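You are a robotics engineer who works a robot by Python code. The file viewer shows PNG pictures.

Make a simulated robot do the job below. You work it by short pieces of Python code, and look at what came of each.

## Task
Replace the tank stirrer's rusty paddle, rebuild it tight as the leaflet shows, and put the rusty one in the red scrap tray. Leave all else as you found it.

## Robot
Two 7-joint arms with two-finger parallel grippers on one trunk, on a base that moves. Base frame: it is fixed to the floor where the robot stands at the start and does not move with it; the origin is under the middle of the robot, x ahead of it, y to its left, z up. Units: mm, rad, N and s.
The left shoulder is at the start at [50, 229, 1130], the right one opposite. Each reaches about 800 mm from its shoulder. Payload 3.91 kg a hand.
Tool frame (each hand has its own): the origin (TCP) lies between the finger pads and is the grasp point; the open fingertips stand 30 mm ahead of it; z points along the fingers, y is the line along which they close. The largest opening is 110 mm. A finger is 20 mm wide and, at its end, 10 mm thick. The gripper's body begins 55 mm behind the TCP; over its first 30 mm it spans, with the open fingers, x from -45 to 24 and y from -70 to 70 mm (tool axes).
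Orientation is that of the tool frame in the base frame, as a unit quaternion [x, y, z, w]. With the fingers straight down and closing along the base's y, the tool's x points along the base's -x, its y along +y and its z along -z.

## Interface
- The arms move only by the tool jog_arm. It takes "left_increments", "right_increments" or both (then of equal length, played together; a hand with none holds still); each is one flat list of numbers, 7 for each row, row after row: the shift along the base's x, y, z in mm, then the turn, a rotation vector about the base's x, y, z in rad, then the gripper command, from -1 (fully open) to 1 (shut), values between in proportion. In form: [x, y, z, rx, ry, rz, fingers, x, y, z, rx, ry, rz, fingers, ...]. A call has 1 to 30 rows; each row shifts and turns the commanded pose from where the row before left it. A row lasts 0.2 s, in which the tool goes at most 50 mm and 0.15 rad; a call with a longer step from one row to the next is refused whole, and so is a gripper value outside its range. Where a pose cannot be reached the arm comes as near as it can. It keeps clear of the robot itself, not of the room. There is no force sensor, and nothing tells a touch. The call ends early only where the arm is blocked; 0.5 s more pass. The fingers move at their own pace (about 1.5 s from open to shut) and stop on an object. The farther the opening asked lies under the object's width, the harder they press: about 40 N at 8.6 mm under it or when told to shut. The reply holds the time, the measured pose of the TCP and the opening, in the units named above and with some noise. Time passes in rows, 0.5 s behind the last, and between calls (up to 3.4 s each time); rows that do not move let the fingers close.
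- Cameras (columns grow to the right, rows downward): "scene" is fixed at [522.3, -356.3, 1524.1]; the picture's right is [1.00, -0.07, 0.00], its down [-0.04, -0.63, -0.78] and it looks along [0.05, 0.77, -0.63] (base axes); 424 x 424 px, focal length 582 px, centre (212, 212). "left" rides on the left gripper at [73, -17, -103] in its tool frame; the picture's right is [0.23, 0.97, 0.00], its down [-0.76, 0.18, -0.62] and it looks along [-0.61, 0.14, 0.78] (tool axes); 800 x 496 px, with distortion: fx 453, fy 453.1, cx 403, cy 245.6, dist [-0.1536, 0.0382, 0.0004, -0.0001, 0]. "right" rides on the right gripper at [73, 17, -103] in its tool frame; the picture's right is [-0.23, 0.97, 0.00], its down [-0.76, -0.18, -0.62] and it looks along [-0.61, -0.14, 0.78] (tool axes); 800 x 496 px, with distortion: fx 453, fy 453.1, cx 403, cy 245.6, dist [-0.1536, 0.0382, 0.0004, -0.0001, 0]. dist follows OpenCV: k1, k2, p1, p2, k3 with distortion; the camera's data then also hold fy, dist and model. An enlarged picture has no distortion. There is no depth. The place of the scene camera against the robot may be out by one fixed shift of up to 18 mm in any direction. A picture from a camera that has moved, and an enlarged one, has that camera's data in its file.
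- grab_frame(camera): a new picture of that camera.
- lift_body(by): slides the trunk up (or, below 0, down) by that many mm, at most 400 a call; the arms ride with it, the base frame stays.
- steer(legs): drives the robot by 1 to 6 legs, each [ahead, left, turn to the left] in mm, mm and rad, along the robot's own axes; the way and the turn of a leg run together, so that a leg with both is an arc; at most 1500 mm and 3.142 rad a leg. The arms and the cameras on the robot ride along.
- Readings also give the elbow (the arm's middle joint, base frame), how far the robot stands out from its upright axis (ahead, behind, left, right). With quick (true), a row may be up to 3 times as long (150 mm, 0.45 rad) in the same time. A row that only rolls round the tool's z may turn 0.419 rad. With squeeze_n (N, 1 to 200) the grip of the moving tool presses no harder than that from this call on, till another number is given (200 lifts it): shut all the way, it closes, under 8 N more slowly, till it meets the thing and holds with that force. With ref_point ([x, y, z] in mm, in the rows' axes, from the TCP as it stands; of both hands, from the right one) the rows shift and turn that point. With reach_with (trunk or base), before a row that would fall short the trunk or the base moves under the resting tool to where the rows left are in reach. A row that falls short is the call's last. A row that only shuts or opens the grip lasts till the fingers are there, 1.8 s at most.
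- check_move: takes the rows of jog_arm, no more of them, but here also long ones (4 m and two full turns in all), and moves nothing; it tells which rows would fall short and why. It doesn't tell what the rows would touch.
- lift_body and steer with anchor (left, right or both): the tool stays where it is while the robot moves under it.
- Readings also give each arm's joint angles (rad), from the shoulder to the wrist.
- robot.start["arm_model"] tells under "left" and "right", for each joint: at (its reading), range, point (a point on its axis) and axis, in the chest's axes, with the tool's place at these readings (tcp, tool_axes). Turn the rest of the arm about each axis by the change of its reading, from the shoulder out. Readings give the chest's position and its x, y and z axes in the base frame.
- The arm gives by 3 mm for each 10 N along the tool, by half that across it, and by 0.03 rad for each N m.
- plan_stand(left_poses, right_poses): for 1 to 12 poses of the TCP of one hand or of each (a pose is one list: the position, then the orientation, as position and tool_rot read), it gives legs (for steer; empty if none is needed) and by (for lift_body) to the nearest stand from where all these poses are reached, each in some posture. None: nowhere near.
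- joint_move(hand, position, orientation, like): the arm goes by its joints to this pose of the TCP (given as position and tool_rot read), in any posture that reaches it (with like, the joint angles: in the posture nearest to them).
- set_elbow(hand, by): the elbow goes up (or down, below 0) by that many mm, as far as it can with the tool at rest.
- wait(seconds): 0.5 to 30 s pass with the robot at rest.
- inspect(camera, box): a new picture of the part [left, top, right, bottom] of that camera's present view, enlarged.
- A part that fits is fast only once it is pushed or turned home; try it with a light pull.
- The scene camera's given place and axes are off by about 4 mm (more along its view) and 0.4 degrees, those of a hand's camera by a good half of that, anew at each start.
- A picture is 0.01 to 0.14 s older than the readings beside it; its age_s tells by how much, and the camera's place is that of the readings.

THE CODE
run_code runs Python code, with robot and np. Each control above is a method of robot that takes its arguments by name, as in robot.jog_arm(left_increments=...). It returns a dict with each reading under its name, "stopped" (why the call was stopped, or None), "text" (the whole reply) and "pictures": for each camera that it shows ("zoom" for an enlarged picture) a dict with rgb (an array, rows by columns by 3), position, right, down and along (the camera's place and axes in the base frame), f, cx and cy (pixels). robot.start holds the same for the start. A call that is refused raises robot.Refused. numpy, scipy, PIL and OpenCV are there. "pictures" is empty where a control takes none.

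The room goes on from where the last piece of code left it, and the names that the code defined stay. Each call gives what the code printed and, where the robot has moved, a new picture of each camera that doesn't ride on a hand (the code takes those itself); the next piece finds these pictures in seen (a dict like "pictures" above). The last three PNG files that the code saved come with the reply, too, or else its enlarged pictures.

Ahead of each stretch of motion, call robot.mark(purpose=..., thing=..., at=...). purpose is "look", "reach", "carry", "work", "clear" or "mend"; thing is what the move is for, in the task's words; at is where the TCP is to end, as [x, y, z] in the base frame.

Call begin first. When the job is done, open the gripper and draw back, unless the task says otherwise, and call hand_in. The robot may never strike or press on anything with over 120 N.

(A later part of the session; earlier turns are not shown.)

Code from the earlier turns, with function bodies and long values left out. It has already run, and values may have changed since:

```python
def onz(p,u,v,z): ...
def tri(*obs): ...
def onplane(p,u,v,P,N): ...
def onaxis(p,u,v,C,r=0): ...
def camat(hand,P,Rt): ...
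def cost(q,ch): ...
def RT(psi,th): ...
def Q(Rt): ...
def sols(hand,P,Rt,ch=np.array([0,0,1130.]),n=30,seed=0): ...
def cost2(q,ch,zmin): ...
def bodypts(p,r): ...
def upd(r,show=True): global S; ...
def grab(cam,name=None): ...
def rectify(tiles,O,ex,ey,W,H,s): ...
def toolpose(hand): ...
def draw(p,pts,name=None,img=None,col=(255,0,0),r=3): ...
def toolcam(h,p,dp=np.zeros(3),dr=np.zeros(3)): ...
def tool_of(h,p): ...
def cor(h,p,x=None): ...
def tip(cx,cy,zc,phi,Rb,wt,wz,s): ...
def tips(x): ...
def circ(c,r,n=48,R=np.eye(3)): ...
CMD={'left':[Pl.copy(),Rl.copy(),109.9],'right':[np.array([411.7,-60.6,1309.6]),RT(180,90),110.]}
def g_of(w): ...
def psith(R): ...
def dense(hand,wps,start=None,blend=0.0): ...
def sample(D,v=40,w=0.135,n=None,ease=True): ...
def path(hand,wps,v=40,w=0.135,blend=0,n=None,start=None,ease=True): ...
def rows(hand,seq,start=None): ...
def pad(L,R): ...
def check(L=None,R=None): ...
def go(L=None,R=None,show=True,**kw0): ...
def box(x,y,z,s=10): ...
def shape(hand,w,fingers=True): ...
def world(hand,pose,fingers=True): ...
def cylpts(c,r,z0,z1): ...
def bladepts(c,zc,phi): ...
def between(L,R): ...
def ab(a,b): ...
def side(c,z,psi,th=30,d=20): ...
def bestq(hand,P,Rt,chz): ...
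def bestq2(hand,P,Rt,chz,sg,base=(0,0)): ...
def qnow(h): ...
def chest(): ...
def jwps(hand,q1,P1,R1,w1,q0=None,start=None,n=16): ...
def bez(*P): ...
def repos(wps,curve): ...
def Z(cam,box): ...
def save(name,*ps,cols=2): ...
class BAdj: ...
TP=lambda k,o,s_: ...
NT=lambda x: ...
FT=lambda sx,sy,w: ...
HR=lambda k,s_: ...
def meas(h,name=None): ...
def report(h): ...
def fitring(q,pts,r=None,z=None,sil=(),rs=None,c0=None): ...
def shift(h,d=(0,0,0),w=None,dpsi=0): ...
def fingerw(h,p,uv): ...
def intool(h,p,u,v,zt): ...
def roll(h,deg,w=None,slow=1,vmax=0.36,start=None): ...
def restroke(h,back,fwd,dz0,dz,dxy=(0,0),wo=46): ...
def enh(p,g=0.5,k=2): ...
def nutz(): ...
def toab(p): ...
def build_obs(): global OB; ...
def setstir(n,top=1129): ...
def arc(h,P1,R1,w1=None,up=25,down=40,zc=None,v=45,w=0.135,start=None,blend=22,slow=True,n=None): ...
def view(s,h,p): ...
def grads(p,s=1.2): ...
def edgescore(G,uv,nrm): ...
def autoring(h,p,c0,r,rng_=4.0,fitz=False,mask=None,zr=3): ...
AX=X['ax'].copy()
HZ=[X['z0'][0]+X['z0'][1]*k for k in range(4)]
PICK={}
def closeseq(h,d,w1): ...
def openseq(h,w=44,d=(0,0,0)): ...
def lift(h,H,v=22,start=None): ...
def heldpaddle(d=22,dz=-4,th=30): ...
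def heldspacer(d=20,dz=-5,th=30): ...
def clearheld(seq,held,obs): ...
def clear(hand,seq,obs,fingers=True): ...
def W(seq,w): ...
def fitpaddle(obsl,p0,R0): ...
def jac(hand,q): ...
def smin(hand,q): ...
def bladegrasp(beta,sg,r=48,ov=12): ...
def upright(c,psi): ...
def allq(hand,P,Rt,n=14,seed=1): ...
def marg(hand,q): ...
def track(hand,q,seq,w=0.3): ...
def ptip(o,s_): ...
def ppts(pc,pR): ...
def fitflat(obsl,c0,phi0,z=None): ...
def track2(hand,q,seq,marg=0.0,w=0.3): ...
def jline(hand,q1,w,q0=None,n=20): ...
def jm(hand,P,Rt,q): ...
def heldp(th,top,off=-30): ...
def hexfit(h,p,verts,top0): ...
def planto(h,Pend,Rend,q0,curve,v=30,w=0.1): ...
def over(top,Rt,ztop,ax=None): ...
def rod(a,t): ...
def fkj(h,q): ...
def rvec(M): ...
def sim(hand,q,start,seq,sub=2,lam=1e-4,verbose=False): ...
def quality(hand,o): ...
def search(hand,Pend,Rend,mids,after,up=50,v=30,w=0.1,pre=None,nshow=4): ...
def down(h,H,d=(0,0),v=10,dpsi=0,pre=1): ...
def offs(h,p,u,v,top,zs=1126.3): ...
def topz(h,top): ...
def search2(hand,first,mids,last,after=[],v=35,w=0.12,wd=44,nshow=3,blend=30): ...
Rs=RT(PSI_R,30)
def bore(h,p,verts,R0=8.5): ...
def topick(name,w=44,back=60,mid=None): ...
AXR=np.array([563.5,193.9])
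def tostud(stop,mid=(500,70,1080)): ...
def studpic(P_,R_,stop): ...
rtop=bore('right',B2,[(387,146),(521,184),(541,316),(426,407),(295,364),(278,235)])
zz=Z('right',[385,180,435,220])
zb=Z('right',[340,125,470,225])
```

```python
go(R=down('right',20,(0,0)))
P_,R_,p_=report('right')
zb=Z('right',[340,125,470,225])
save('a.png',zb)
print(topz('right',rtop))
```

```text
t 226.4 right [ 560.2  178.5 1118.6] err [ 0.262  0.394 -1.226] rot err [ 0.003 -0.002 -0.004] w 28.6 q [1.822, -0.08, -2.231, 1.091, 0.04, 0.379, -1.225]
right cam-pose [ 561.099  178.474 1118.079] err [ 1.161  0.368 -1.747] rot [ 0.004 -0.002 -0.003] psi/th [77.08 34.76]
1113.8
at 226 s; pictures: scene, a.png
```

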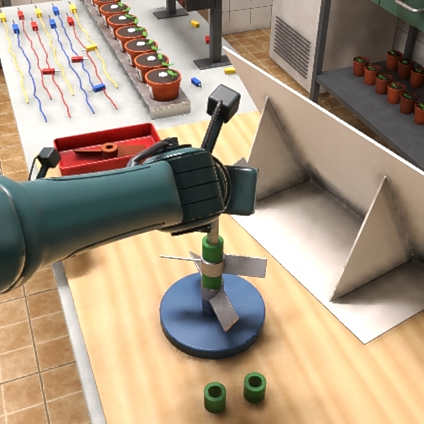

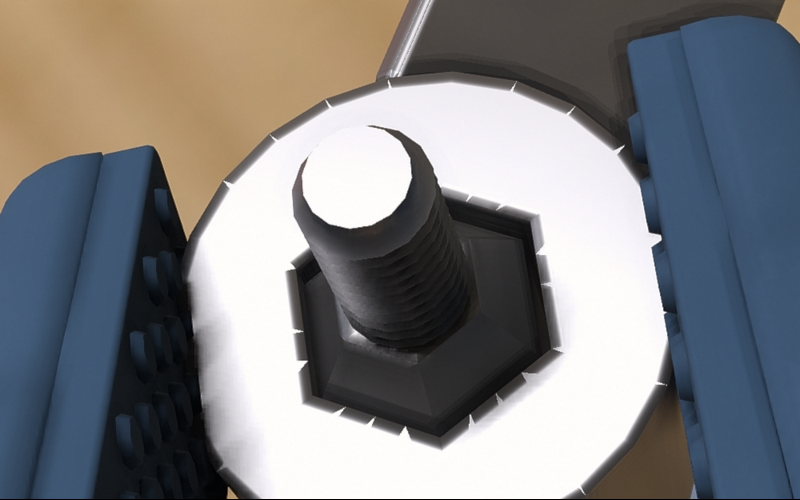

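```python
H=topz('right',rtop)-(HZ[2]+10.6)
seq=down('right',H,(0,0),v=16)
o=sim('right',qnow('right'),CMD['right'],seq)
print(H,len(seq),quality('right',o)); print(np.round(o[-1][0] if isinstance(o[-1],(tuple,list)) else o[-1],2))
check(R=seq)
print(PICK['S3'],PICK['S4'])
print(CMD['left'])
between([CMD['left']],seq)
```

```text
74.85540446474056 9 (0.31, 0.04)
[ 1.64 -0.1  -2.21  1.    0.01  0.35 -1.33]
every row is in reach
[array([541.41,  48.88, 900.  ]), array([[ 0.47 ,  0.342,  0.814],
       [ 0.171, -0.94 ,  0.296],
       [ 0.866,  0.   , -0.5  ]])] [array([593.049,  58.076, 900.   ]), array([[ 0.47 ,  0.342,  0.814],
       [ 0.171, -0.94 ,  0.296],
       [ 0.866,  0.   , -0.5  ]])]
[array([377.501, 396.979, 899.443]), array([[ 0.422,  0.676,  0.603],
       [ 0.388, -0.736,  0.554],
       [ 0.819, -0.   , -0.574]]), 0]
between hands 198.3 8
at 226 s; pictures: scene
```

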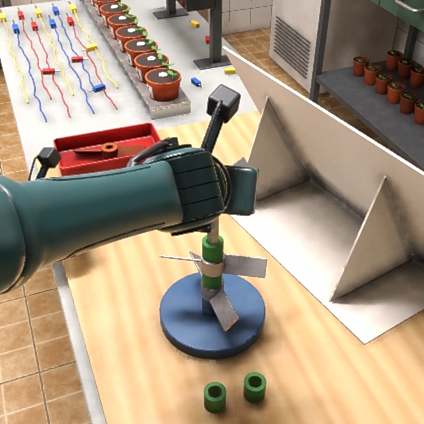

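```python
go(R=seq)
P_,R_,p_=report('right')
zs=Z('scene',[160,190,280,310])
save('a.png',p_,zs)
```

```text
t 228.4 right [ 560.6  178.3 1050.2] err [0.662 0.194 5.229] rot err [ 0.008 -0.002 -0.002] w 28.6 q [1.635, -0.087, -2.197, 1.005, -0.017, 0.349, -1.319]
right cam-pose [ 560.573  177.614 1050.729] err [ 0.635 -0.492  5.758] rot [ 0.009 -0.002 -0.002] psi/th [77.15 34.45]
at 228 s; pictures: scene, a.png
```

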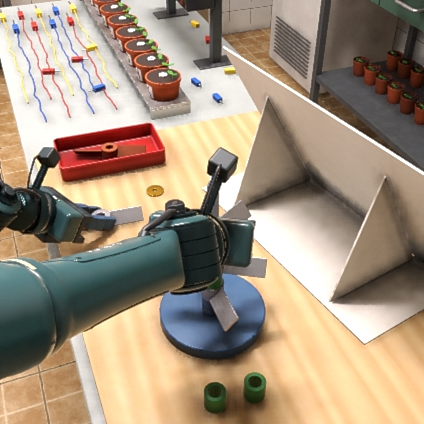

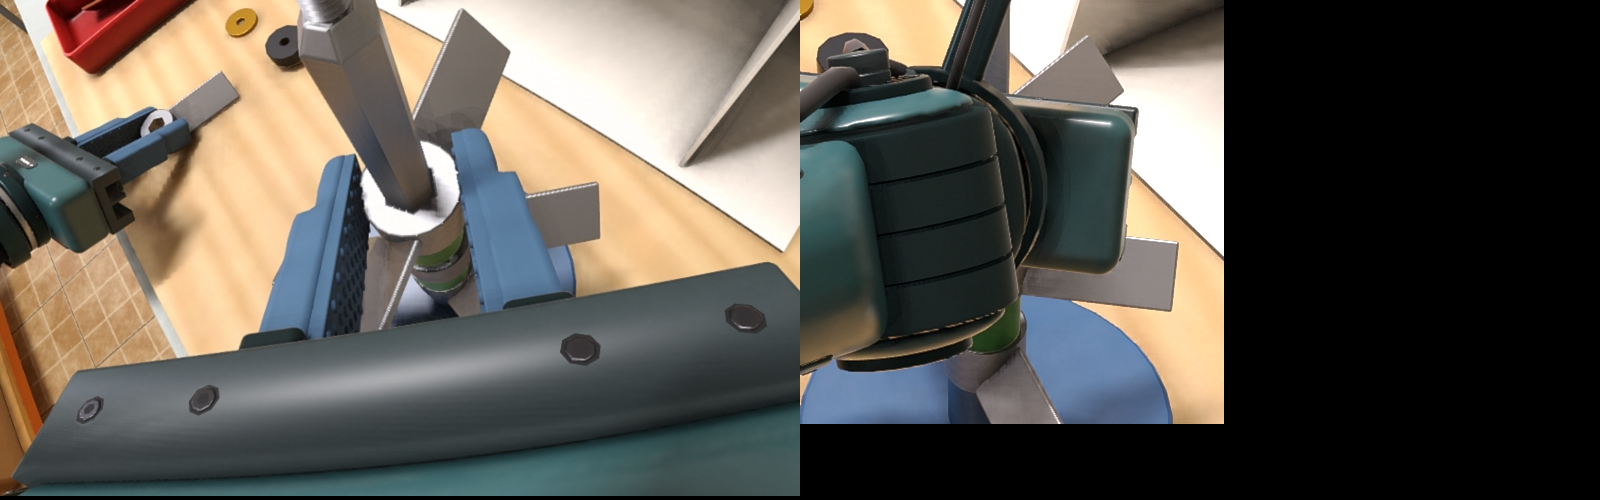

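```python
z1=Z('right',[330,120,530,320])
pl=grab('left')
P_,R_,p_=report('right')
im=draw(cor('right',z1),np.vstack([circ(np.r_[AX,1039.3],16),circ(np.r_[AX,1017.3],16),circ(np.r_[AX,991.5],16)]),r=1)
save('a.png',z1,im,pl)
```

```text
right cam-pose [ 560.573  177.614 1050.729] err [ 0.635 -0.492  5.758] rot [ 0.009 -0.002 -0.002] psi/th [77.15 34.45]
at 228 s; pictures: a.png
```

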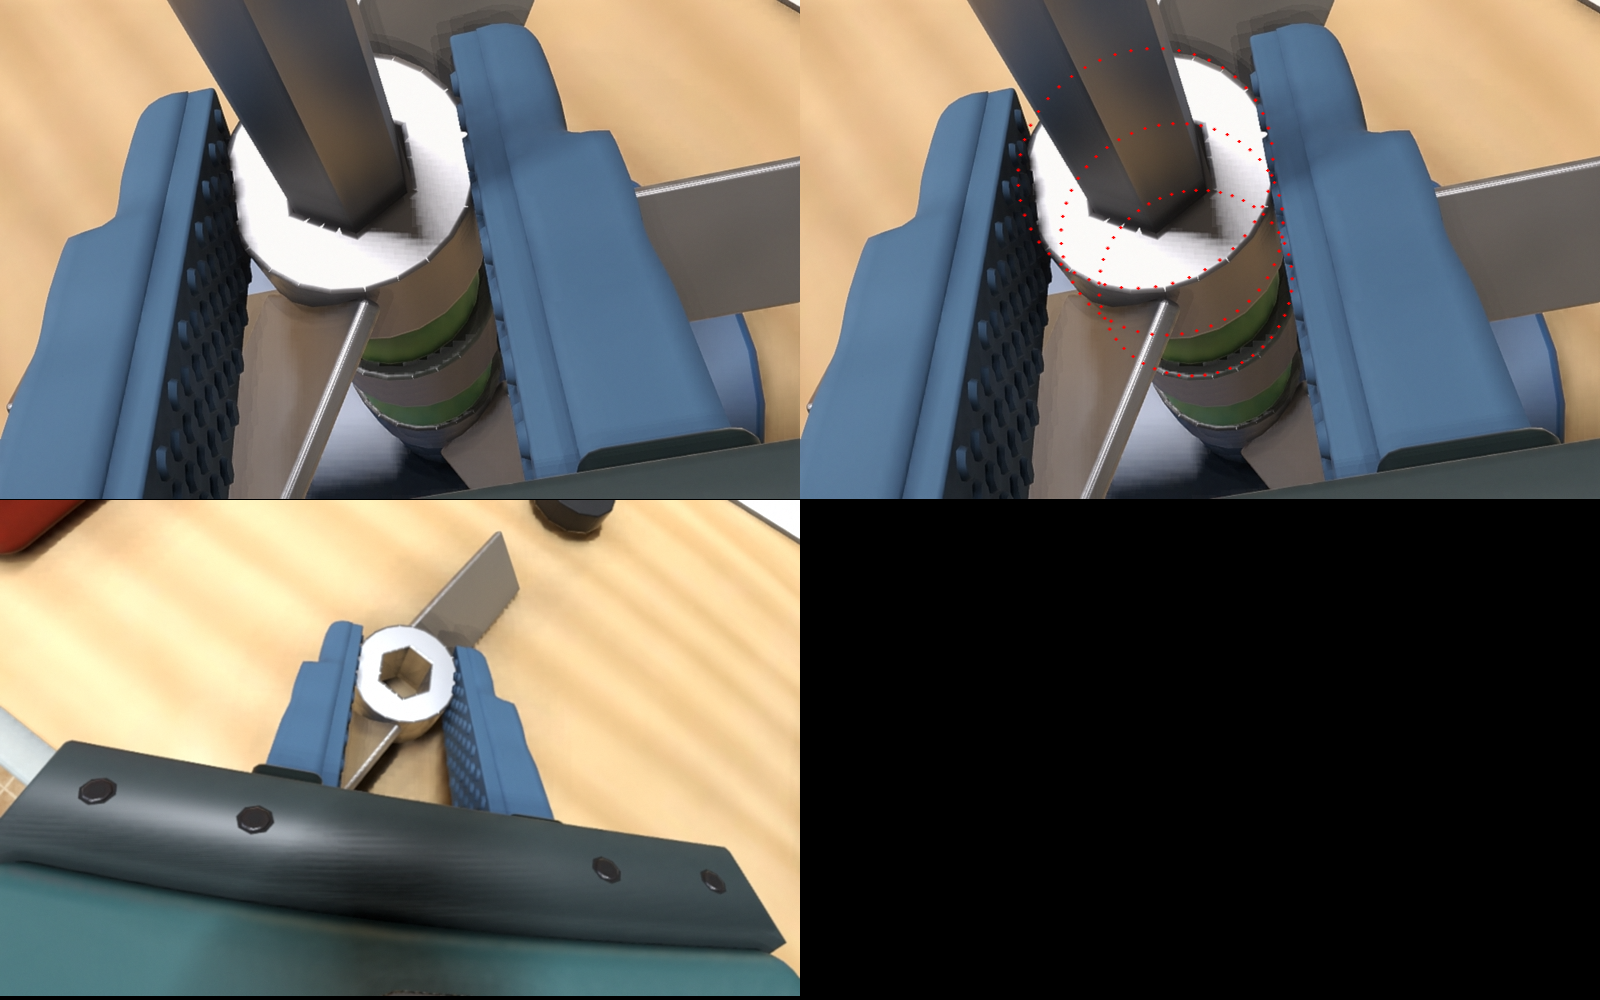

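```python
z2=Z('right',[340,125,490,255])
save('b.png',z2)
q=cor('right',z1)
for zz in (1035,1039.3,1044):
    pts=[(231,150),(238,205),(262,262),(320,290),(365,288),(430,259),(467,205),(465,135),(440,85),(385,57)]
    X=np.array([onz(q,u,v,zz) for u,v in pts])
    from scipy.optimize import least_squares
    f=lambda x: np.hypot(X[:,0]-x[0],X[:,1]-x[1])-x[2]
    r=least_squares(f,[564,194,16]); print(zz,r.x.round(2),np.abs(r.fun).max().round(2))
```

```text
1035 [564.28 195.49  15.95] 0.91
1039.3 [564.31 193.46  15.41] 0.88
1044 [564.34 191.23  14.83] 0.85
at 228 s; pictures: b.png
```

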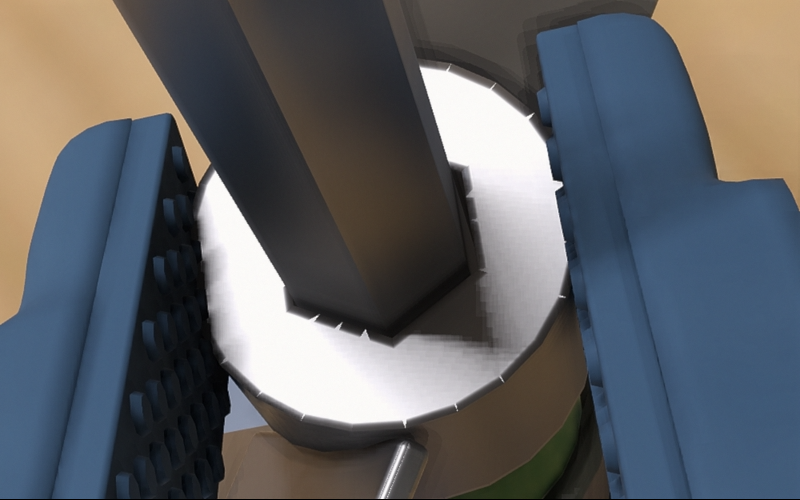

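```python
setstir(3,1126)
import copy
op=openseq('right',42,(0,0,2))
print(len(op),[ (np.round(o[0],1),o[2]) for o in op])
C0=copy.deepcopy(CMD['right'])
CMD['right']=[op[-1][0].copy(),op[-1][1].copy(),op[-1][2]]
try:
    for mid in [None]:
        seq=topick('S3',mid=mid)
        o=sim('right',qnow('right'),CMD['right'],seq)
        print(mid,len(seq),quality('right',o)); 
        for s,qq in zip(seq,o): print(np.round(s[0]),np.round(psith(s[1]),0),s[2],np.round(qq,2))
        clear('right',seq,OB)
finally:
    CMD['right']=C0
```

```text
4 [(array([ 559.9,  178.1, 1047. ]), 42), (array([ 559.9,  178.1, 1047. ]), 42), (array([ 559.9,  178.1, 1047. ]), 42), (array([ 559.9,  178.1, 1047. ]), 42)]
None 14 (0.32, 0.19)
[ 557.  165. 1056.] [77. 35.] 42.549377874664835 [ 1.68 -0.04 -2.2   1.08 -0.02  0.33 -1.31]
[ 551.  138. 1074.] [77. 35.] 43.75294723055422 [ 1.74  0.05 -2.21  1.23 -0.02  0.3  -1.31]
[ 545.  119. 1065.] [70. 34.] 44.0 [ 1.76  0.11 -2.23  1.38 -0.    0.11 -1.29]
[ 540.  108. 1048.] [63. 34.] 44.0 [ 1.75  0.14 -2.24  1.47  0.02 -0.08 -1.27]
[ 536.   96. 1032.] [56. 33.] 44.0 [ 1.72  0.16 -2.25  1.55  0.04 -0.26 -1.25]
[ 531.   85. 1015.] [49. 33.] 44.0 [ 1.68  0.17 -2.25  1.61  0.05 -0.43 -1.22]
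[527.  74. 999.] [42. 32.] 44.0 [ 1.63  0.17 -2.24  1.64  0.05 -0.6  -1.2 ]
[522.  62. 983.] [35. 31.] 44.0 [ 1.57  0.16 -2.24  1.66  0.06 -0.76 -1.16]
[518.  51. 966.] [28. 31.] 44.0 [ 1.51  0.15 -2.23  1.67  0.06 -0.91 -1.12]
[517.  41. 945.] [21. 30.] 44.0 [ 1.44  0.13 -2.23  1.63  0.06 -1.02 -1.08]
[532.  45. 916.] [20. 30.] 44.0 [ 1.36  0.09 -2.24  1.49  0.03 -0.97 -1.06]
[537.  47. 906.] [20. 30.] 44.0 [ 1.34  0.07 -2.24  1.43  0.02 -0.94 -1.05]
[540.  48. 902.] [20. 30.] 44 [ 1.33  0.06 -2.24  1.41  0.01 -0.93 -1.05]
[541.  49. 900.] [20. 30.] 44 [ 1.32  0.06 -2.24  1.39  0.01 -0.93 -1.05]
right 14 {'pen': (47.9, 13), 'stir': (1.5, 3), 'S4': (26.7, 13), 'S3': (7.5, 11), 'minz': 876.6}
at 228 s; pictures: none, as the robot has not moved
```

```python
def plan_from(h,st,f):
    C0=copy.deepcopy(CMD[h]); CMD[h]=[st[0].copy(),st[1].copy(),st[2]]
    try: return f()
    finally: CMD[h]=C0
st=op[-1]
Pp,Rp=PICK['S3']
cands=[]
for mid in [(535,85,1050),(530,75,1030),(535,70,1040),(525,60,1010)]:
    for psm in (60,50):
        wps=[(st[0]-55*st[1][:,2],st[1],44),(np.array(mid,float),RT(psm,33),44),(Pp-35*Rp[:,2]+[0,0,12],Rp,44),(Pp,Rp,44)]
        seq=path('right',wps,v=32,w=0.125,blend=20,start=st)
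        o=sim('right',qnow('right'),st,seq)
        print(mid,psm,len(seq),quality('right',o),np.round(o[-1],2))
        clear('right',seq,OB)
        cands.append(seq)
```

```text
(535, 85, 1050) 60 12 (0.33, 0.19) [ 1.3   0.07 -2.21  1.39 -0.   -0.93 -1.08]
right 12 {'pen': (47.8, 11), 'stir': (5.4, 2), 'S4': (26.7, 11), 'S3': (7.6, 10), 'minz': 876.3}
(535, 85, 1050) 50 12 (0.28, 0.18) [ 1.35  0.04 -2.28  1.39  0.02 -0.92 -1.  ]
right 12 {'pen': (47.8, 11), 'stir': (3.0, 3), 'S4': (26.7, 11), 'S3': (7.6, 10), 'minz': 876.3}
(530, 75, 1030) 60 12 (0.35, 0.19) [ 1.27  0.09 -2.16  1.39 -0.02 -0.93 -1.12]
right 12 {'pen': (47.8, 11), 'stir': (2.0, 2), 'S4': (26.7, 11), 'S3': (7.6, 10), 'minz': 876.3}
(530, 75, 1030) 50 12 (0.31, 0.18) [ 1.32  0.06 -2.24  1.39  0.01 -0.93 -1.05]
right 12 {'pen': (47.8, 11), 'stir': (2.5, 3), 'S4': (26.7, 11), 'S3': (7.6, 10), 'minz': 876.3}
(535, 70, 1040) 60 12 (0.34, 0.18) [ 1.28  0.09 -2.18  1.39 -0.01 -0.93 -1.11]
right 12 {'pen': (47.8, 11), 'stir': (3.2, 2), 'S4': (26.7, 11), 'S3': (7.6, 10), 'minz': 876.3}
(535, 70, 1040) 50 12 (0.3, 0.18) [ 1.33  0.05 -2.25  1.39  0.01 -0.93 -1.04]
right 12 {'pen': (47.8, 11), 'stir': (1.8, 3), 'S4': (26.7, 11), 'S3': (7.6, 10), 'minz': 876.3}
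(525, 60, 1010) 60 13 (0.35, 0.17) [ 1.24  0.11 -2.12  1.39 -0.03 -0.92 -1.17]
right 13 {'pen': (47.8, 12), 'stir': (1.1, 2), 'S4': (26.7, 12), 'S3': (7.5, 11), 'minz': 876.3}
(525, 60, 1010) 50 12 (0.33, 0.19) [ 1.29  0.08 -2.19  1.39 -0.01 -0.93 -1.1 ]
right 12 {'pen': (47.8, 11), 'stir': (2.3, 3), 'S4': (26.7, 11), 'S3': (7.6, 10), 'minz': 876.3}
at 228 s; pictures: none, as the robot has not moved
```

```python
cands=[]
for back in (55,70):
  for mid,psm in [((540,80,1060),62),((538,65,1045),55),((542,70,1060),55)]:
        wps=[(st[0]-back*st[1][:,2],st[1],44),(np.array(mid,float),RT(psm,33),44),(Pp-35*Rp[:,2]+[0,0,12],Rp,44),(Pp,Rp,44)]
        seq=path('right',wps,v=32,w=0.125,blend=15,start=st)
        o=sim('right',qnow('right'),st,seq)
        print(back,mid,psm,len(seq),quality('right',o),np.round(o[-1],2))
        clear('right',seq[1:],OB)
        cands.append(seq)
clear('right',[st],OB)
```

```text
55 (540, 80, 1060) 62 13 (0.33, 0.17) [ 1.3   0.08 -2.2   1.39 -0.   -0.93 -1.09]
right 12 {'pen': (47.8, 11), 'stir': (10.6, 1), 'S4': (26.7, 11), 'S3': (7.5, 10), 'minz': 876.3}
55 (538, 65, 1045) 55 12 (0.32, 0.18) [ 1.31  0.07 -2.22  1.39  0.   -0.93 -1.07]
right 11 {'pen': (47.8, 10), 'stir': (6.3, 1), 'S4': (26.7, 10), 'S3': (7.6, 9), 'minz': 876.3}
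55 (542, 70, 1060) 55 13 (0.3, 0.17) [ 1.33  0.06 -2.24  1.39  0.01 -0.93 -1.04]
right 12 {'pen': (47.8, 11), 'stir': (8.6, 2), 'S4': (26.7, 11), 'S3': (7.5, 10), 'minz': 876.3}
70 (540, 80, 1060) 62 13 (0.33, 0.18) [ 1.3   0.08 -2.2   1.39 -0.   -0.93 -1.09]
right 12 {'pen': (47.8, 11), 'stir': (13.5, 2), 'S4': (26.7, 11), 'S3': (7.5, 10), 'minz': 876.3}
70 (538, 65, 1045) 55 13 (0.31, 0.18) [ 1.31  0.07 -2.22  1.39  0.   -0.93 -1.07]
right 12 {'pen': (47.8, 11), 'stir': (11.5, 2), 'S4': (26.7, 11), 'S3': (7.5, 10), 'minz': 876.3}
70 (542, 70, 1060) 55 13 (0.3, 0.18) [ 1.33  0.06 -2.24  1.39  0.01 -0.93 -1.04]
right 12 {'pen': (47.8, 11), 'stir': (14.6, 0), 'S4': (26.7, 11), 'S3': (7.5, 10), 'minz': 876.3}
right 1 {'stir': (5.1, 0), 'minz': 1021.6}
at 228 s; pictures: none, as the robot has not moved
```

```python
seq=cands[3]
robot.mark(purpose="clear", thing="third paddle", at=[float(x) for x in seq[1][0]])
go(R=op)
check(R=seq)
robot.mark(purpose="reach", thing="third spacer", at=[float(x) for x in Pp])
go(R=seq)
P_,R_,p_=report('right')
zh=Z('right',[280,90,560,264])
c,im=autoring('right',zh,np.array([558.3,54.4,898.]),14)[:2] if False else (None,None)
res=autoring('right',zh,np.array([558.3,54.4,898.]),14)
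print(type(res), [np.shape(x) for x in res])
save('a.png',zh,res[-1])
```

```text
t 229.3 right [ 561.1  177.3 1047.4] err [ 1.162 -0.806  0.429] rot err [ 0.    -0.003 -0.003] w 41.9 q [1.639, -0.091, -2.206, 1.007, -0.019, 0.346, -1.314]
every row is in reach
t 232.3 right [543.7  47.9 900.5] err [ 2.29 -0.98  0.5 ] rot err [-0.001  0.001  0.003] w 44.0 q [1.288, 0.096, -2.168, 1.401, -0.005, -0.923, -1.124]
right cam-pose [543.787  47.502 900.905] err [ 2.377 -1.378  0.905] rot [-0.001  0.001  0.002] psi/th [20.09 30.06]
right ring [558.62   53.483 898.   ] score 0.97 in tool [ 5.494 -0.527 15.291]
<class 'tuple'> [(3,), (499, 800, 3)]
at 232 s; pictures: scene, a.png
```

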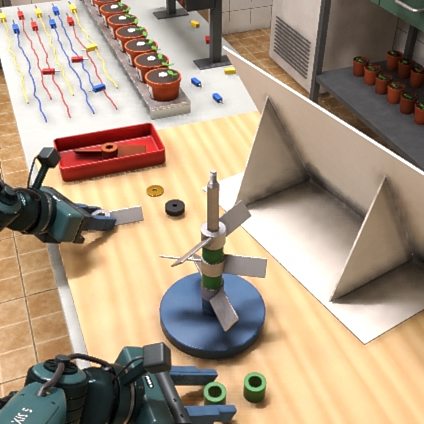

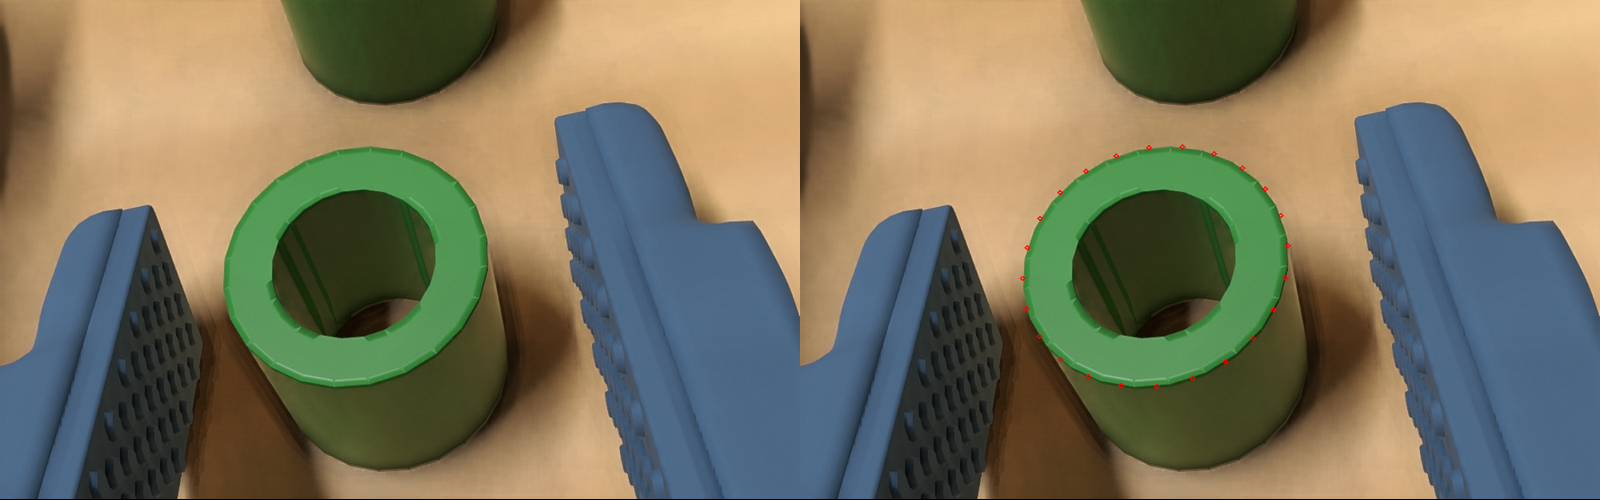

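```python
cs=closeseq('right',(-0.5,0,0),32)
print([(np.round(o[0],1),o[2]) for o in cs])
go(R=cs)
P_,R_,p_=report('right')
zh=Z('right',[280,90,560,264])
c,im=autoring('right',zh,np.array([558.5,53.8,898.]),14)
Pt,Rt_=tool_of('right',zh)
print(Rt_.T@(c-Pt))
save('a.png',zh,im)
```

```text
[(array([540.9,  48.9, 900. ]), 38), (array([540.9,  48.9, 900. ]), 34), (array([540.9,  48.9, 900. ]), 0), (array([540.9,  48.9, 900. ]), 0)]
t 233.7 right [540.7  48.9 901.2] err [-0.21  0.02  1.2 ] rot err [-0.     0.001  0.001] w 25.7 q [1.288, 0.096, -2.168, 1.407, -0.007, -0.927, -1.124]
right cam-pose [542.448  47.606 901.457] err [ 1.538 -1.274  1.457] rot [ 0.001 -0.001  0.002] psi/th [20.13 29.93]
right ring [558.796  53.787 898.   ] score 0.87 in tool [ 5.723 -0.176 16.871]
[ 5.723 -0.176 16.871]
at 234 s; pictures: scene, a.png
```

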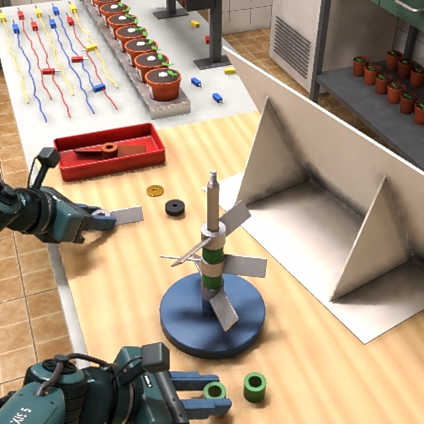

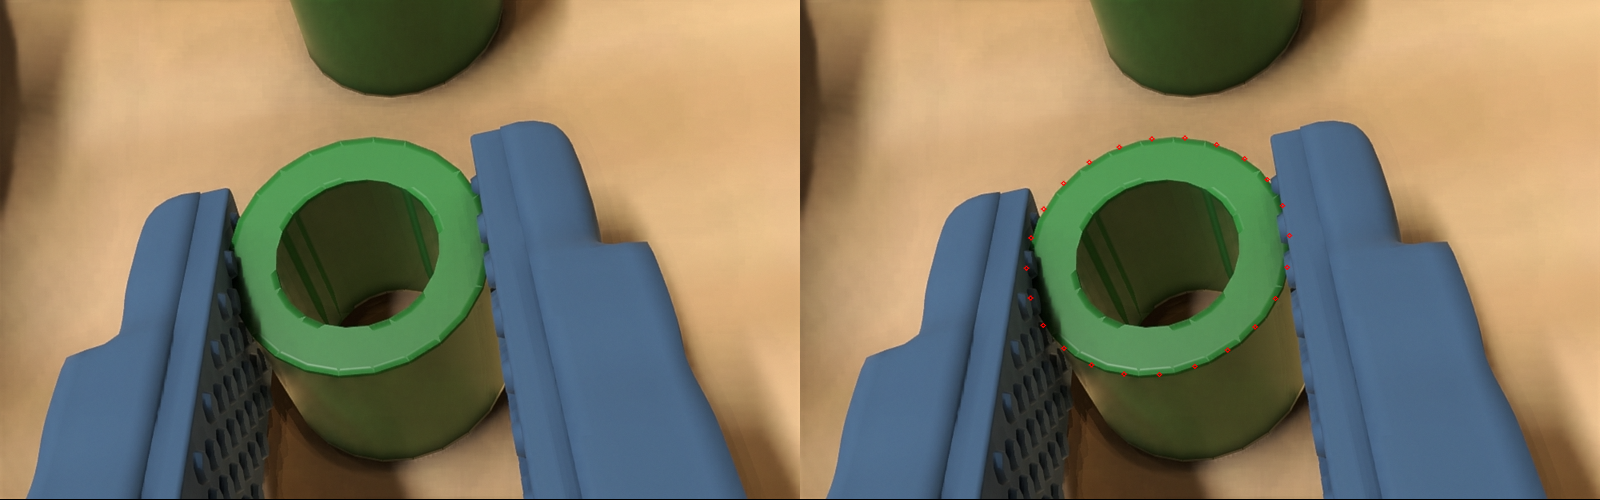

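```python
stop=Rt_.T@(c-Pt)
OB.pop('S3',None)
for mid in [(500,70,1080),(515,70,1080),(510,60,1060)]:
    seq=tostud(stop,mid=mid)
    o=sim('right',qnow('right'),CMD['right'],seq)
    print(mid,len(seq),quality('right',o),np.round(o[-1],2),np.round(seq[-1][0],1),psith(seq[-1][1]))
    clear('right',seq,OB)
    try: clearheld(seq,heldspacer(),OB)
    except Exception as e: print(e)
    between([CMD['left']],seq)
```

```text
(500, 70, 1080) 18 (0.34, 0.15) [ 1.88 -0.05 -2.1   1.43  0.68 -0.41 -1.6 ] [ 551.8  180.9 1142.8] (np.float64(47.3), np.float64(29.999999999999996))
right 18 {'pen': (54.1, 0), 'stir': (1.2, 17), 'S4': (27.7, 0), 'minz': 892.7}
held {'board': (169.0, 12), 'tray': (434.7, 17), 'pen': (95.5, 0), 'nut': (310.4, 17), 'stir': (5.2, 17), 'washer': (371.6, 17), 'S4': (25.3, 0), 'P4': (329.8, 17), 'table': (254.3, 0)}
between hands 194.3 17
(515, 70, 1080) 17 (0.34, 0.15) [ 1.89 -0.05 -2.11  1.43  0.68 -0.41 -1.59] [ 551.8  180.9 1142.8] (np.float64(47.3), np.float64(29.999999999999996))
right 17 {'pen': (54.8, 0), 'stir': (1.2, 16), 'S4': (28.3, 0), 'minz': 894.0}
held {'board': (169.0, 11), 'tray': (434.7, 16), 'pen': (95.7, 0), 'nut': (310.4, 16), 'stir': (5.2, 16), 'washer': (371.6, 16), 'S4': (25.4, 0), 'P4': (329.8, 16), 'table': (254.4, 0)}
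between hands 194.3 16
(510, 60, 1060) 17 (0.33, 0.16) [ 1.9  -0.06 -2.13  1.43  0.67 -0.4  -1.56] [ 551.8  180.9 1142.8] (np.float64(47.3), np.float64(29.999999999999996))
right 17 {'pen': (54.8, 0), 'stir': (1.2, 16), 'S4': (28.4, 0), 'minz': 894.2}
held {'board': (169.0, 11), 'tray': (434.7, 16), 'pen': (95.7, 0), 'nut': (310.4, 16), 'stir': (5.2, 16), 'washer': (371.6, 16), 'S4': (25.4, 0), 'P4': (329.8, 16), 'table': (254.4, 0)}
between hands 194.3 16
at 234 s; pictures: none, as the robot has not moved
```

```python
seq=tostud(stop,mid=(515,70,1080))
clear('right',W(seq,26),OB)
check(R=seq)
robot.mark(purpose="carry", thing="third spacer", at=[float(x) for x in over(stop,Rs,HZ[2]+36.8,AXR)])
go(R=seq)
P_,R_,p_=report('right')
zb,im=studpic(P_,R_,stop)
zs=Z('scene',[170,120,260,210])
save('a.png',im,zs)
```

```text
right 17 {'pen': (54.8, 0), 'stir': (8.3, 16), 'S4': (28.4, 0), 'minz': 894.0}
every row is in reach
t 237.4 right [ 551.   180.5 1142.9] err [-0.78  -0.44   0.121] rot err [-0.002  0.    -0.004] w 25.2 q [1.901, -0.063, -2.128, 1.429, 0.667, -0.401, -1.553]
right cam-pose [ 551.982  182.436 1143.962] err [0.202 1.496 1.183] rot [ 0.001 -0.001 -0.002] psi/th [47.19 29.91]
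at 237 s; pictures: scene, a.png
```

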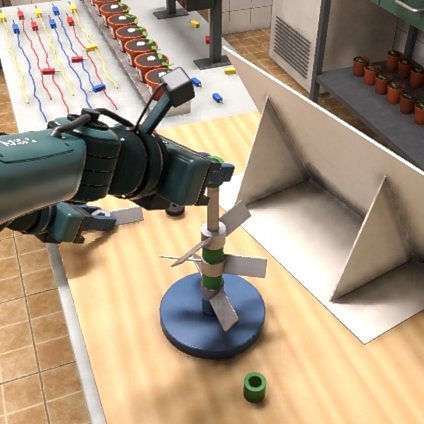

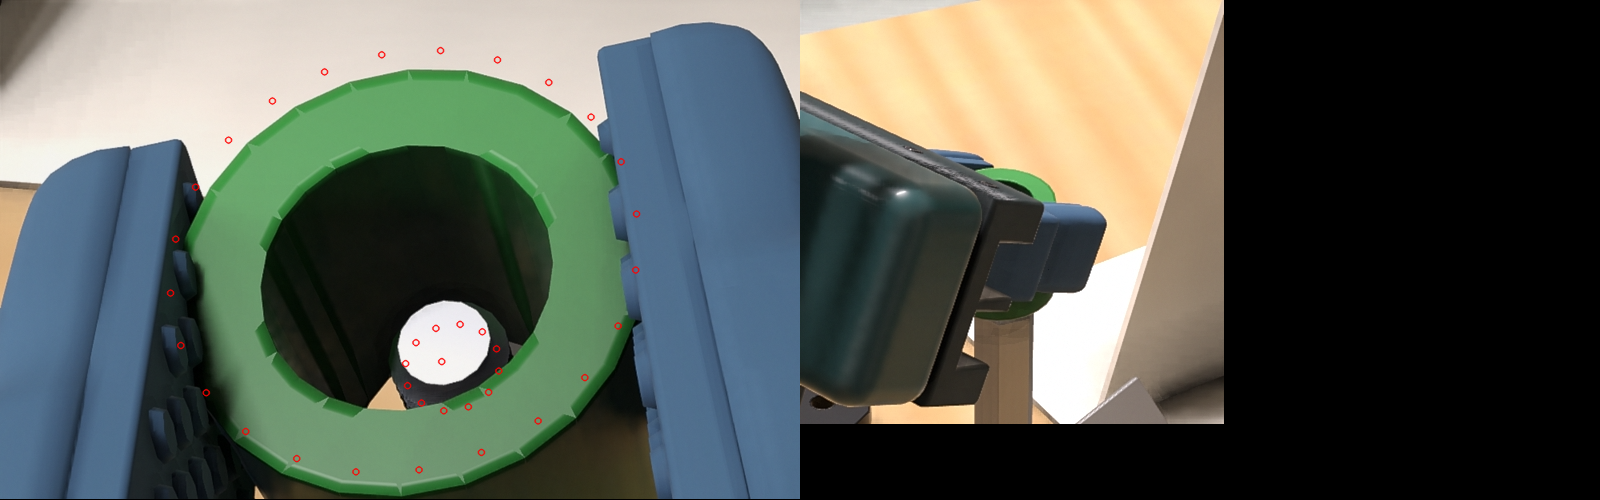

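```python
Pt,Rt_=tool_of('right',zb)
c0=Pt+Rt_@stop
print(c0)
c,im=autoring('right',zb,c0,14)
c2,im2=autoring('right',zb,c0,14,fitz=True)
st1=Rt_.T@(c-Pt); st2=Rt_.T@(c2-Pt)
offs('right',zb,444,342,st1); offs('right',zb,444,342,st2)
save('a.png',im,im2)
```

```text
[ 563.73   195.378 1140.511]
right ring [ 562.823  194.215 1140.511] score 0.8 in tool [ 4.99  -0.051 15.597]
right ring [ 563.042  194.44  1140.011] score 0.81 in tool [ 4.713 -0.043 16.118]
stud [ 564.892  196.118 1126.3  ] bore [ 562.823  194.215 1140.511] move by [2.069 1.903]
stud [ 564.892  196.118 1126.3  ] bore [ 563.042  194.44  1140.011] move by [1.85  1.678]
at 237 s; pictures: a.png
```

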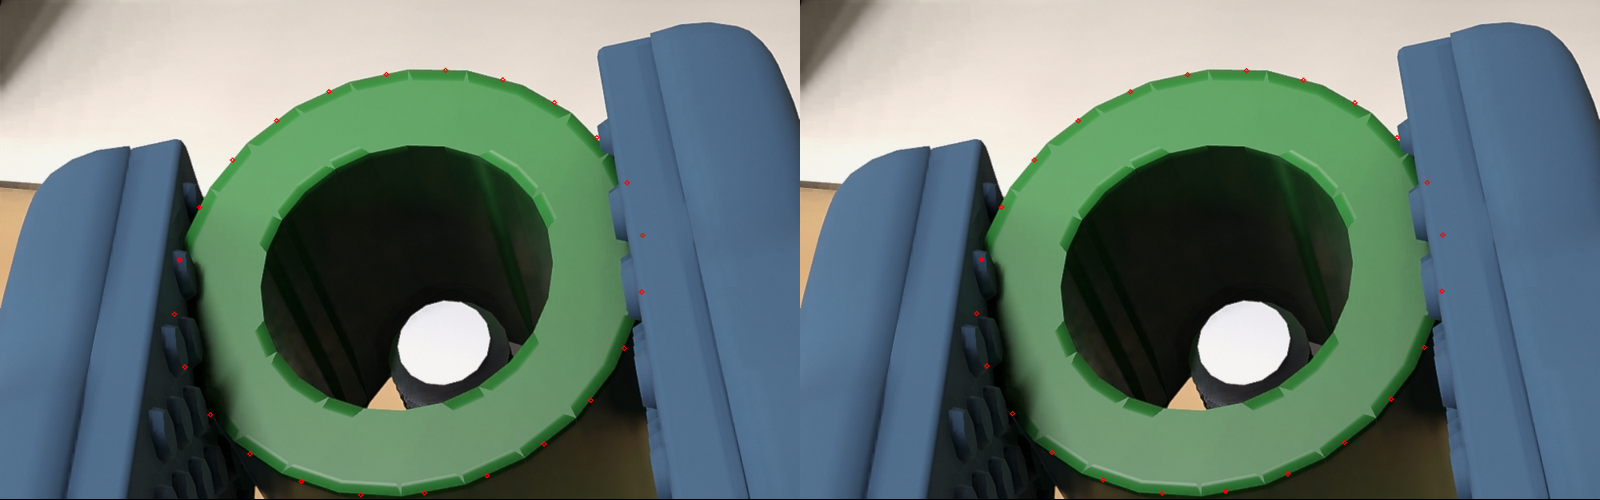

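```python
zh2=Z('right',[280,90,560,264])
q=cor('right',zb)
im=draw(q,np.vstack([circ(c,8.7),circ(c-[0,0,26],8.7,n=96),circ(c-[0,0,26],14,n=96)]),r=1)
im3=draw(cor('right',zh2),np.vstack([circ(c,8.7),circ(c-[0,0,26],8.7,n=96),circ(c-[0,0,26],14,n=96)]),r=1)
save('a.png',zh,zh2,im,im3)
```

```text
at 237 s; pictures: a.png
```

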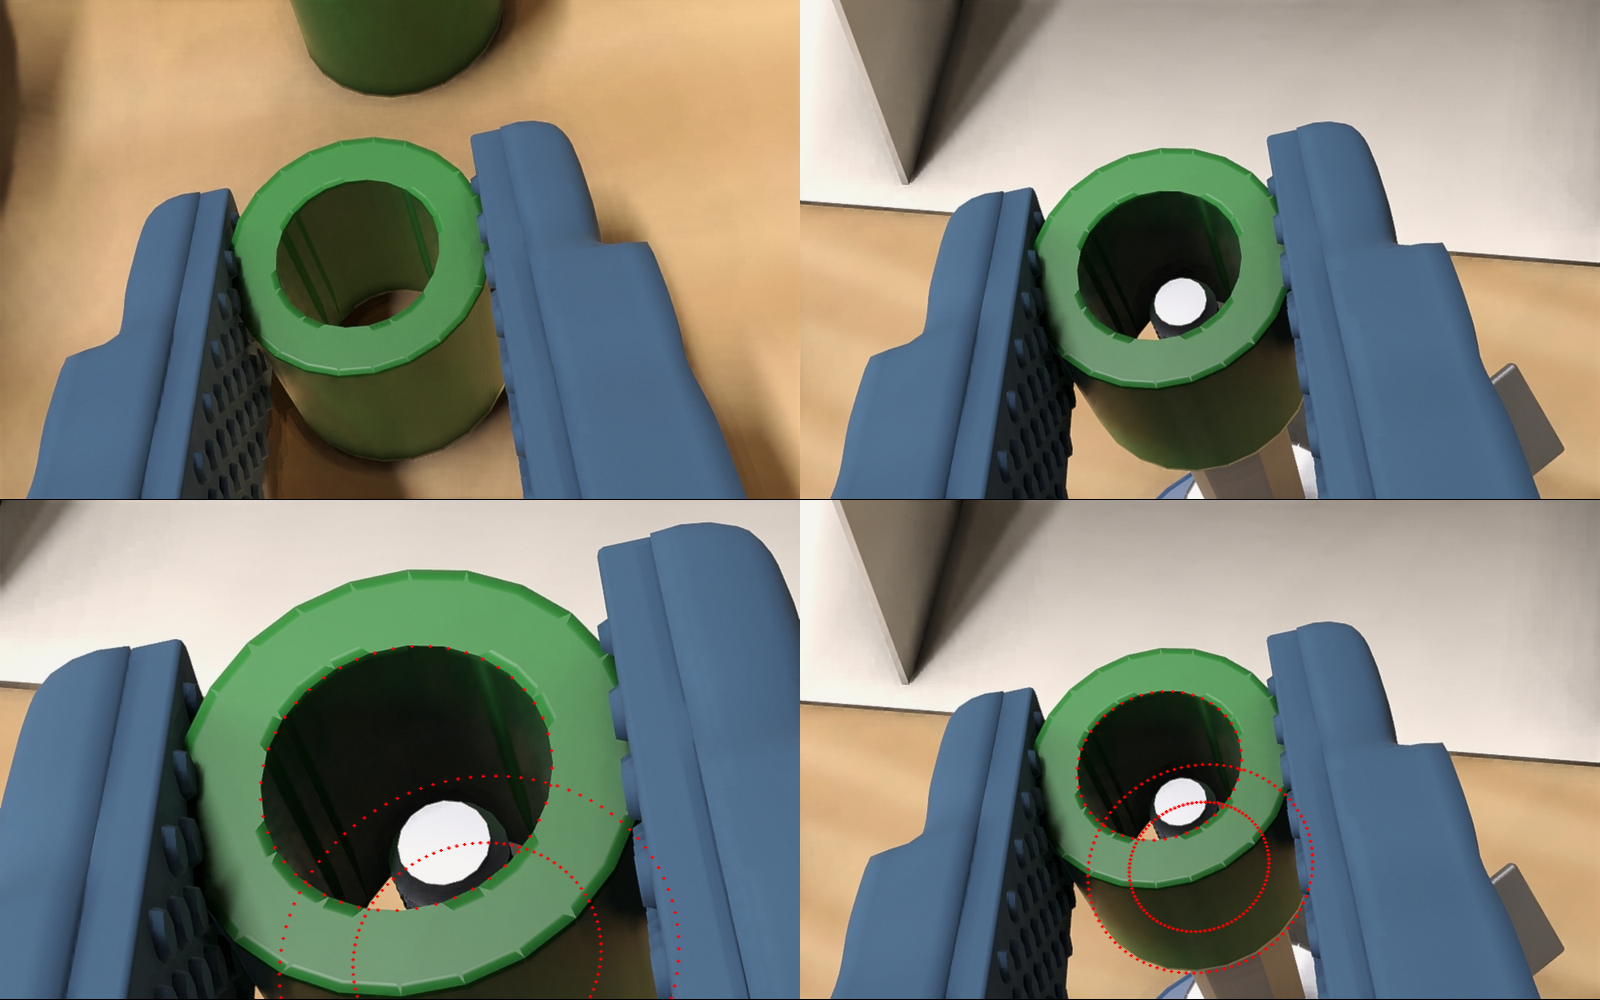

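```python
stop=st1
go(R=down('right',20,(1.7,1.5)))
P_,R_,p_=report('right')
zb=Z('right',[340,125,470,225]); save('a.png',zb); print(topz('right',stop))
```

```text
t 239.3 right [ 553.5  181.  1123.5] err [ 0.02  -1.44   0.721] rot err [ 0.002  0.002 -0.002] w 25.2 q [1.836, -0.061, -2.121, 1.407, 0.602, -0.41, -1.541]
right cam-pose [ 553.055  180.312 1122.549] err [-0.425 -2.128 -0.23 ] rot [ 0.002  0.    -0.001] psi/th [47.24 29.95]
1119.3023525046199
at 239 s; pictures: scene, a.png
```

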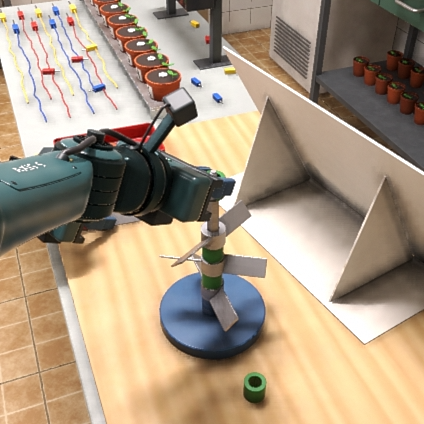

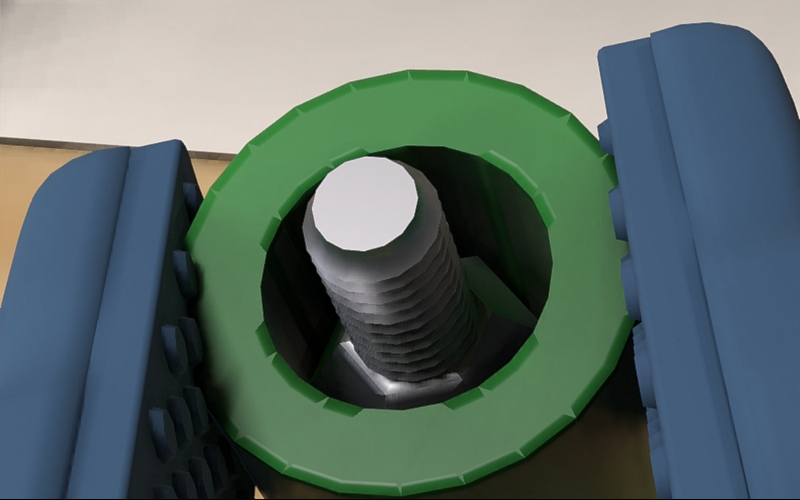

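```python
H=topz('right',stop)-(HZ[2]+36.9)
seq=down('right',H,(-0.3,-0.5),v=14)
clear('right',W(seq,26),OB)
go(R=seq)
P_,R_,p_=report('right')
z1=Z('right',[330,120,530,320])
im=draw(cor('right',z1),np.vstack([circ(np.r_[AX,1065.3],14),circ(np.r_[AX,1039.3],14),circ(np.r_[AX,1039.3],16)]),r=1)
save('a.png',im,Z('scene',[170,180,260,270]))
```

```text
right 8 {'stir': (3.6, 2), 'minz': 1045.1}
t 241.2 right [ 553.   181.8 1069. ] err [-0.18  -0.14   0.278] rot err [ 0.    -0.002 -0.001] w 25.2 q [1.676, -0.061, -2.1, 1.356, 0.433, -0.44, -1.513]
right cam-pose [ 553.789  182.421 1069.324] err [0.608 0.48  0.603] rot [ 0.003 -0.    -0.002] psi/th [47.19 29.87]
at 241 s; pictures: scene, a.png
```

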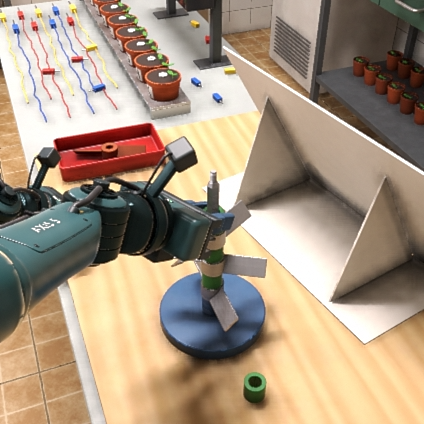

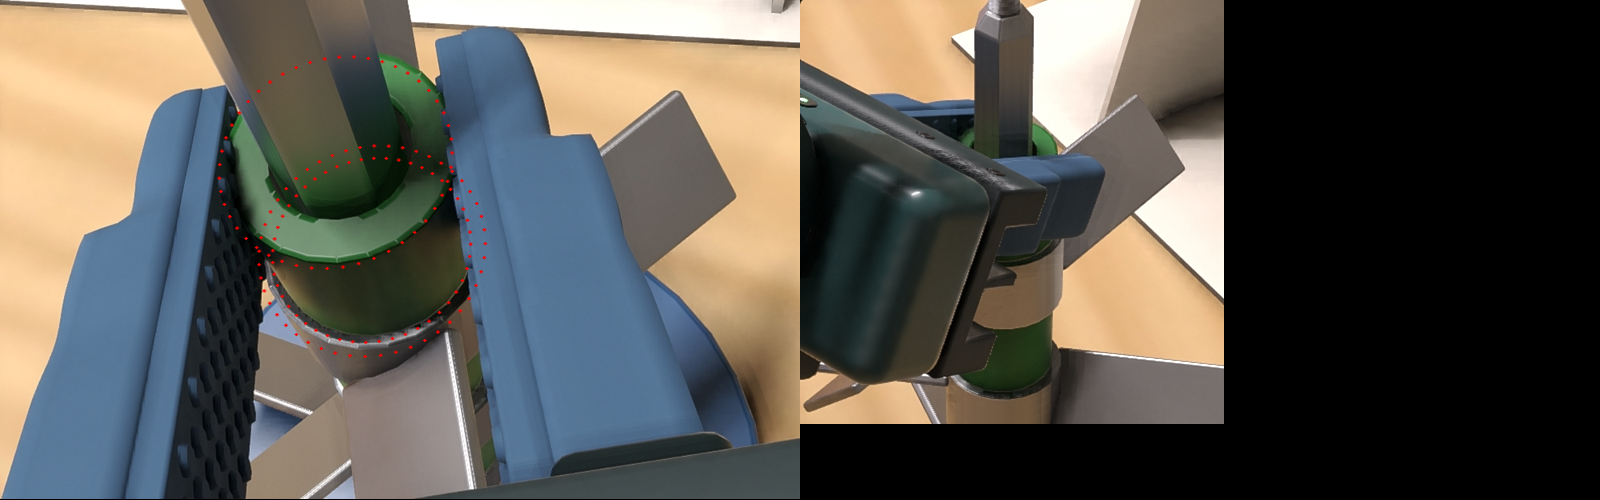

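```python
OB['stir']=np.vstack([OB['stir'],circ(np.r_[AX,1065.3],14),circ(np.r_[AX,1058],14),circ(np.r_[AX,1050],14),circ(np.r_[AX,1043],14)])
op=openseq('right',44)
st=op[-1]; Pp,Rp=PICK['S4']
cands=[]
for back in (55,70):
  for mid,psm in [((520,75,1070),38),((535,65,1040),32),((525,60,1030),32)]:
        wps=[(st[0]-back*st[1][:,2],st[1],44),(np.array(mid,float),RT(psm,30),44),(Pp-35*Rp[:,2]+[0,0,12],Rp,44),(Pp,Rp,44)]
        seq=path('right',wps,v=34,w=0.125,blend=18,start=st)
        o=sim('right',qnow('right'),st,seq)
        print(back,mid,psm,len(seq),quality('right',o),np.round(o[-1],2))
        clear('right',seq[1:],OB)
        cands.append(seq)
```

```text
55 (520, 75, 1070) 38 11 (0.38, 0.18) [ 1.24  0.03 -2.1   1.15  0.02 -0.75 -1.21]
right 10 {'pen': (29.9, 9), 'stir': (18.4, 2), 'S4': (7.7, 9), 'minz': 876.3}
55 (535, 65, 1040) 32 11 (0.38, 0.17) [ 1.25  0.03 -2.11  1.15  0.03 -0.75 -1.2 ]
right 10 {'pen': (29.9, 9), 'stir': (3.6, 2), 'S4': (7.7, 8), 'minz': 876.3}
55 (525, 60, 1030) 32 11 (0.38, 0.17) [ 1.24  0.03 -2.1   1.15  0.02 -0.75 -1.2 ]
right 10 {'pen': (29.9, 9), 'stir': (3.4, 2), 'S4': (7.7, 8), 'minz': 876.3}
70 (520, 75, 1070) 38 11 (0.38, 0.18) [ 1.24  0.03 -2.1   1.15  0.02 -0.75 -1.2 ]
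right 10 {'pen': (29.9, 9), 'stir': (22.2, 2), 'S4': (7.7, 9), 'minz': 876.3}
70 (535, 65, 1040) 32 11 (0.38, 0.18) [ 1.25  0.03 -2.11  1.15  0.03 -0.75 -1.2 ]
right 10 {'pen': (29.9, 9), 'stir': (10.9, 2), 'S4': (7.7, 9), 'minz': 876.3}
70 (525, 60, 1030) 32 11 (0.38, 0.18) [ 1.24  0.03 -2.1   1.15  0.02 -0.75 -1.2 ]
right 10 {'pen': (29.9, 9), 'stir': (10.4, 2), 'S4': (7.7, 9), 'minz': 876.3}
at 241 s; pictures: none, as the robot has not moved
```

```python
seq=cands[0]
robot.mark(purpose="clear", thing="third spacer", at=[float(x) for x in seq[1][0]])
go(R=op)
check(R=seq)
robot.mark(purpose="reach", thing="fourth spacer", at=[float(x) for x in Pp])
go(R=seq)
P_,R_,p_=report('right')
zh=Z('right',[280,90,560,264])
c,im=autoring('right',zh,np.array([609.5,64.5,898.]),14)
save('a.png',im,Z('scene',[150,160,280,340]))
```

```text
t 242.6 right [ 553.   181.7 1069. ] err [-0.18  -0.24   0.278] rot err [ 0.    -0.002 -0.001] w 43.9 q [1.676, -0.061, -2.1, 1.356, 0.433, -0.44, -1.513]
every row is in reach
t 245.3 right [592.4  58.3 900.2] err [-0.649  0.224  0.2  ] rot err [0.001 0.001 0.002] w 43.9 q [1.236, 0.042, -2.08, 1.155, 0.023, -0.75, -1.227]
right cam-pose [593.093  57.318 902.41 ] err [ 0.044 -0.758  2.41 ] rot [ 0.    -0.     0.002] psi/th [20.11 29.97]
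right ring [609.721  64.177 898.   ] score 0.98 in tool [ 5.157 -0.723 17.772]
at 245 s; pictures: scene, a.png
```

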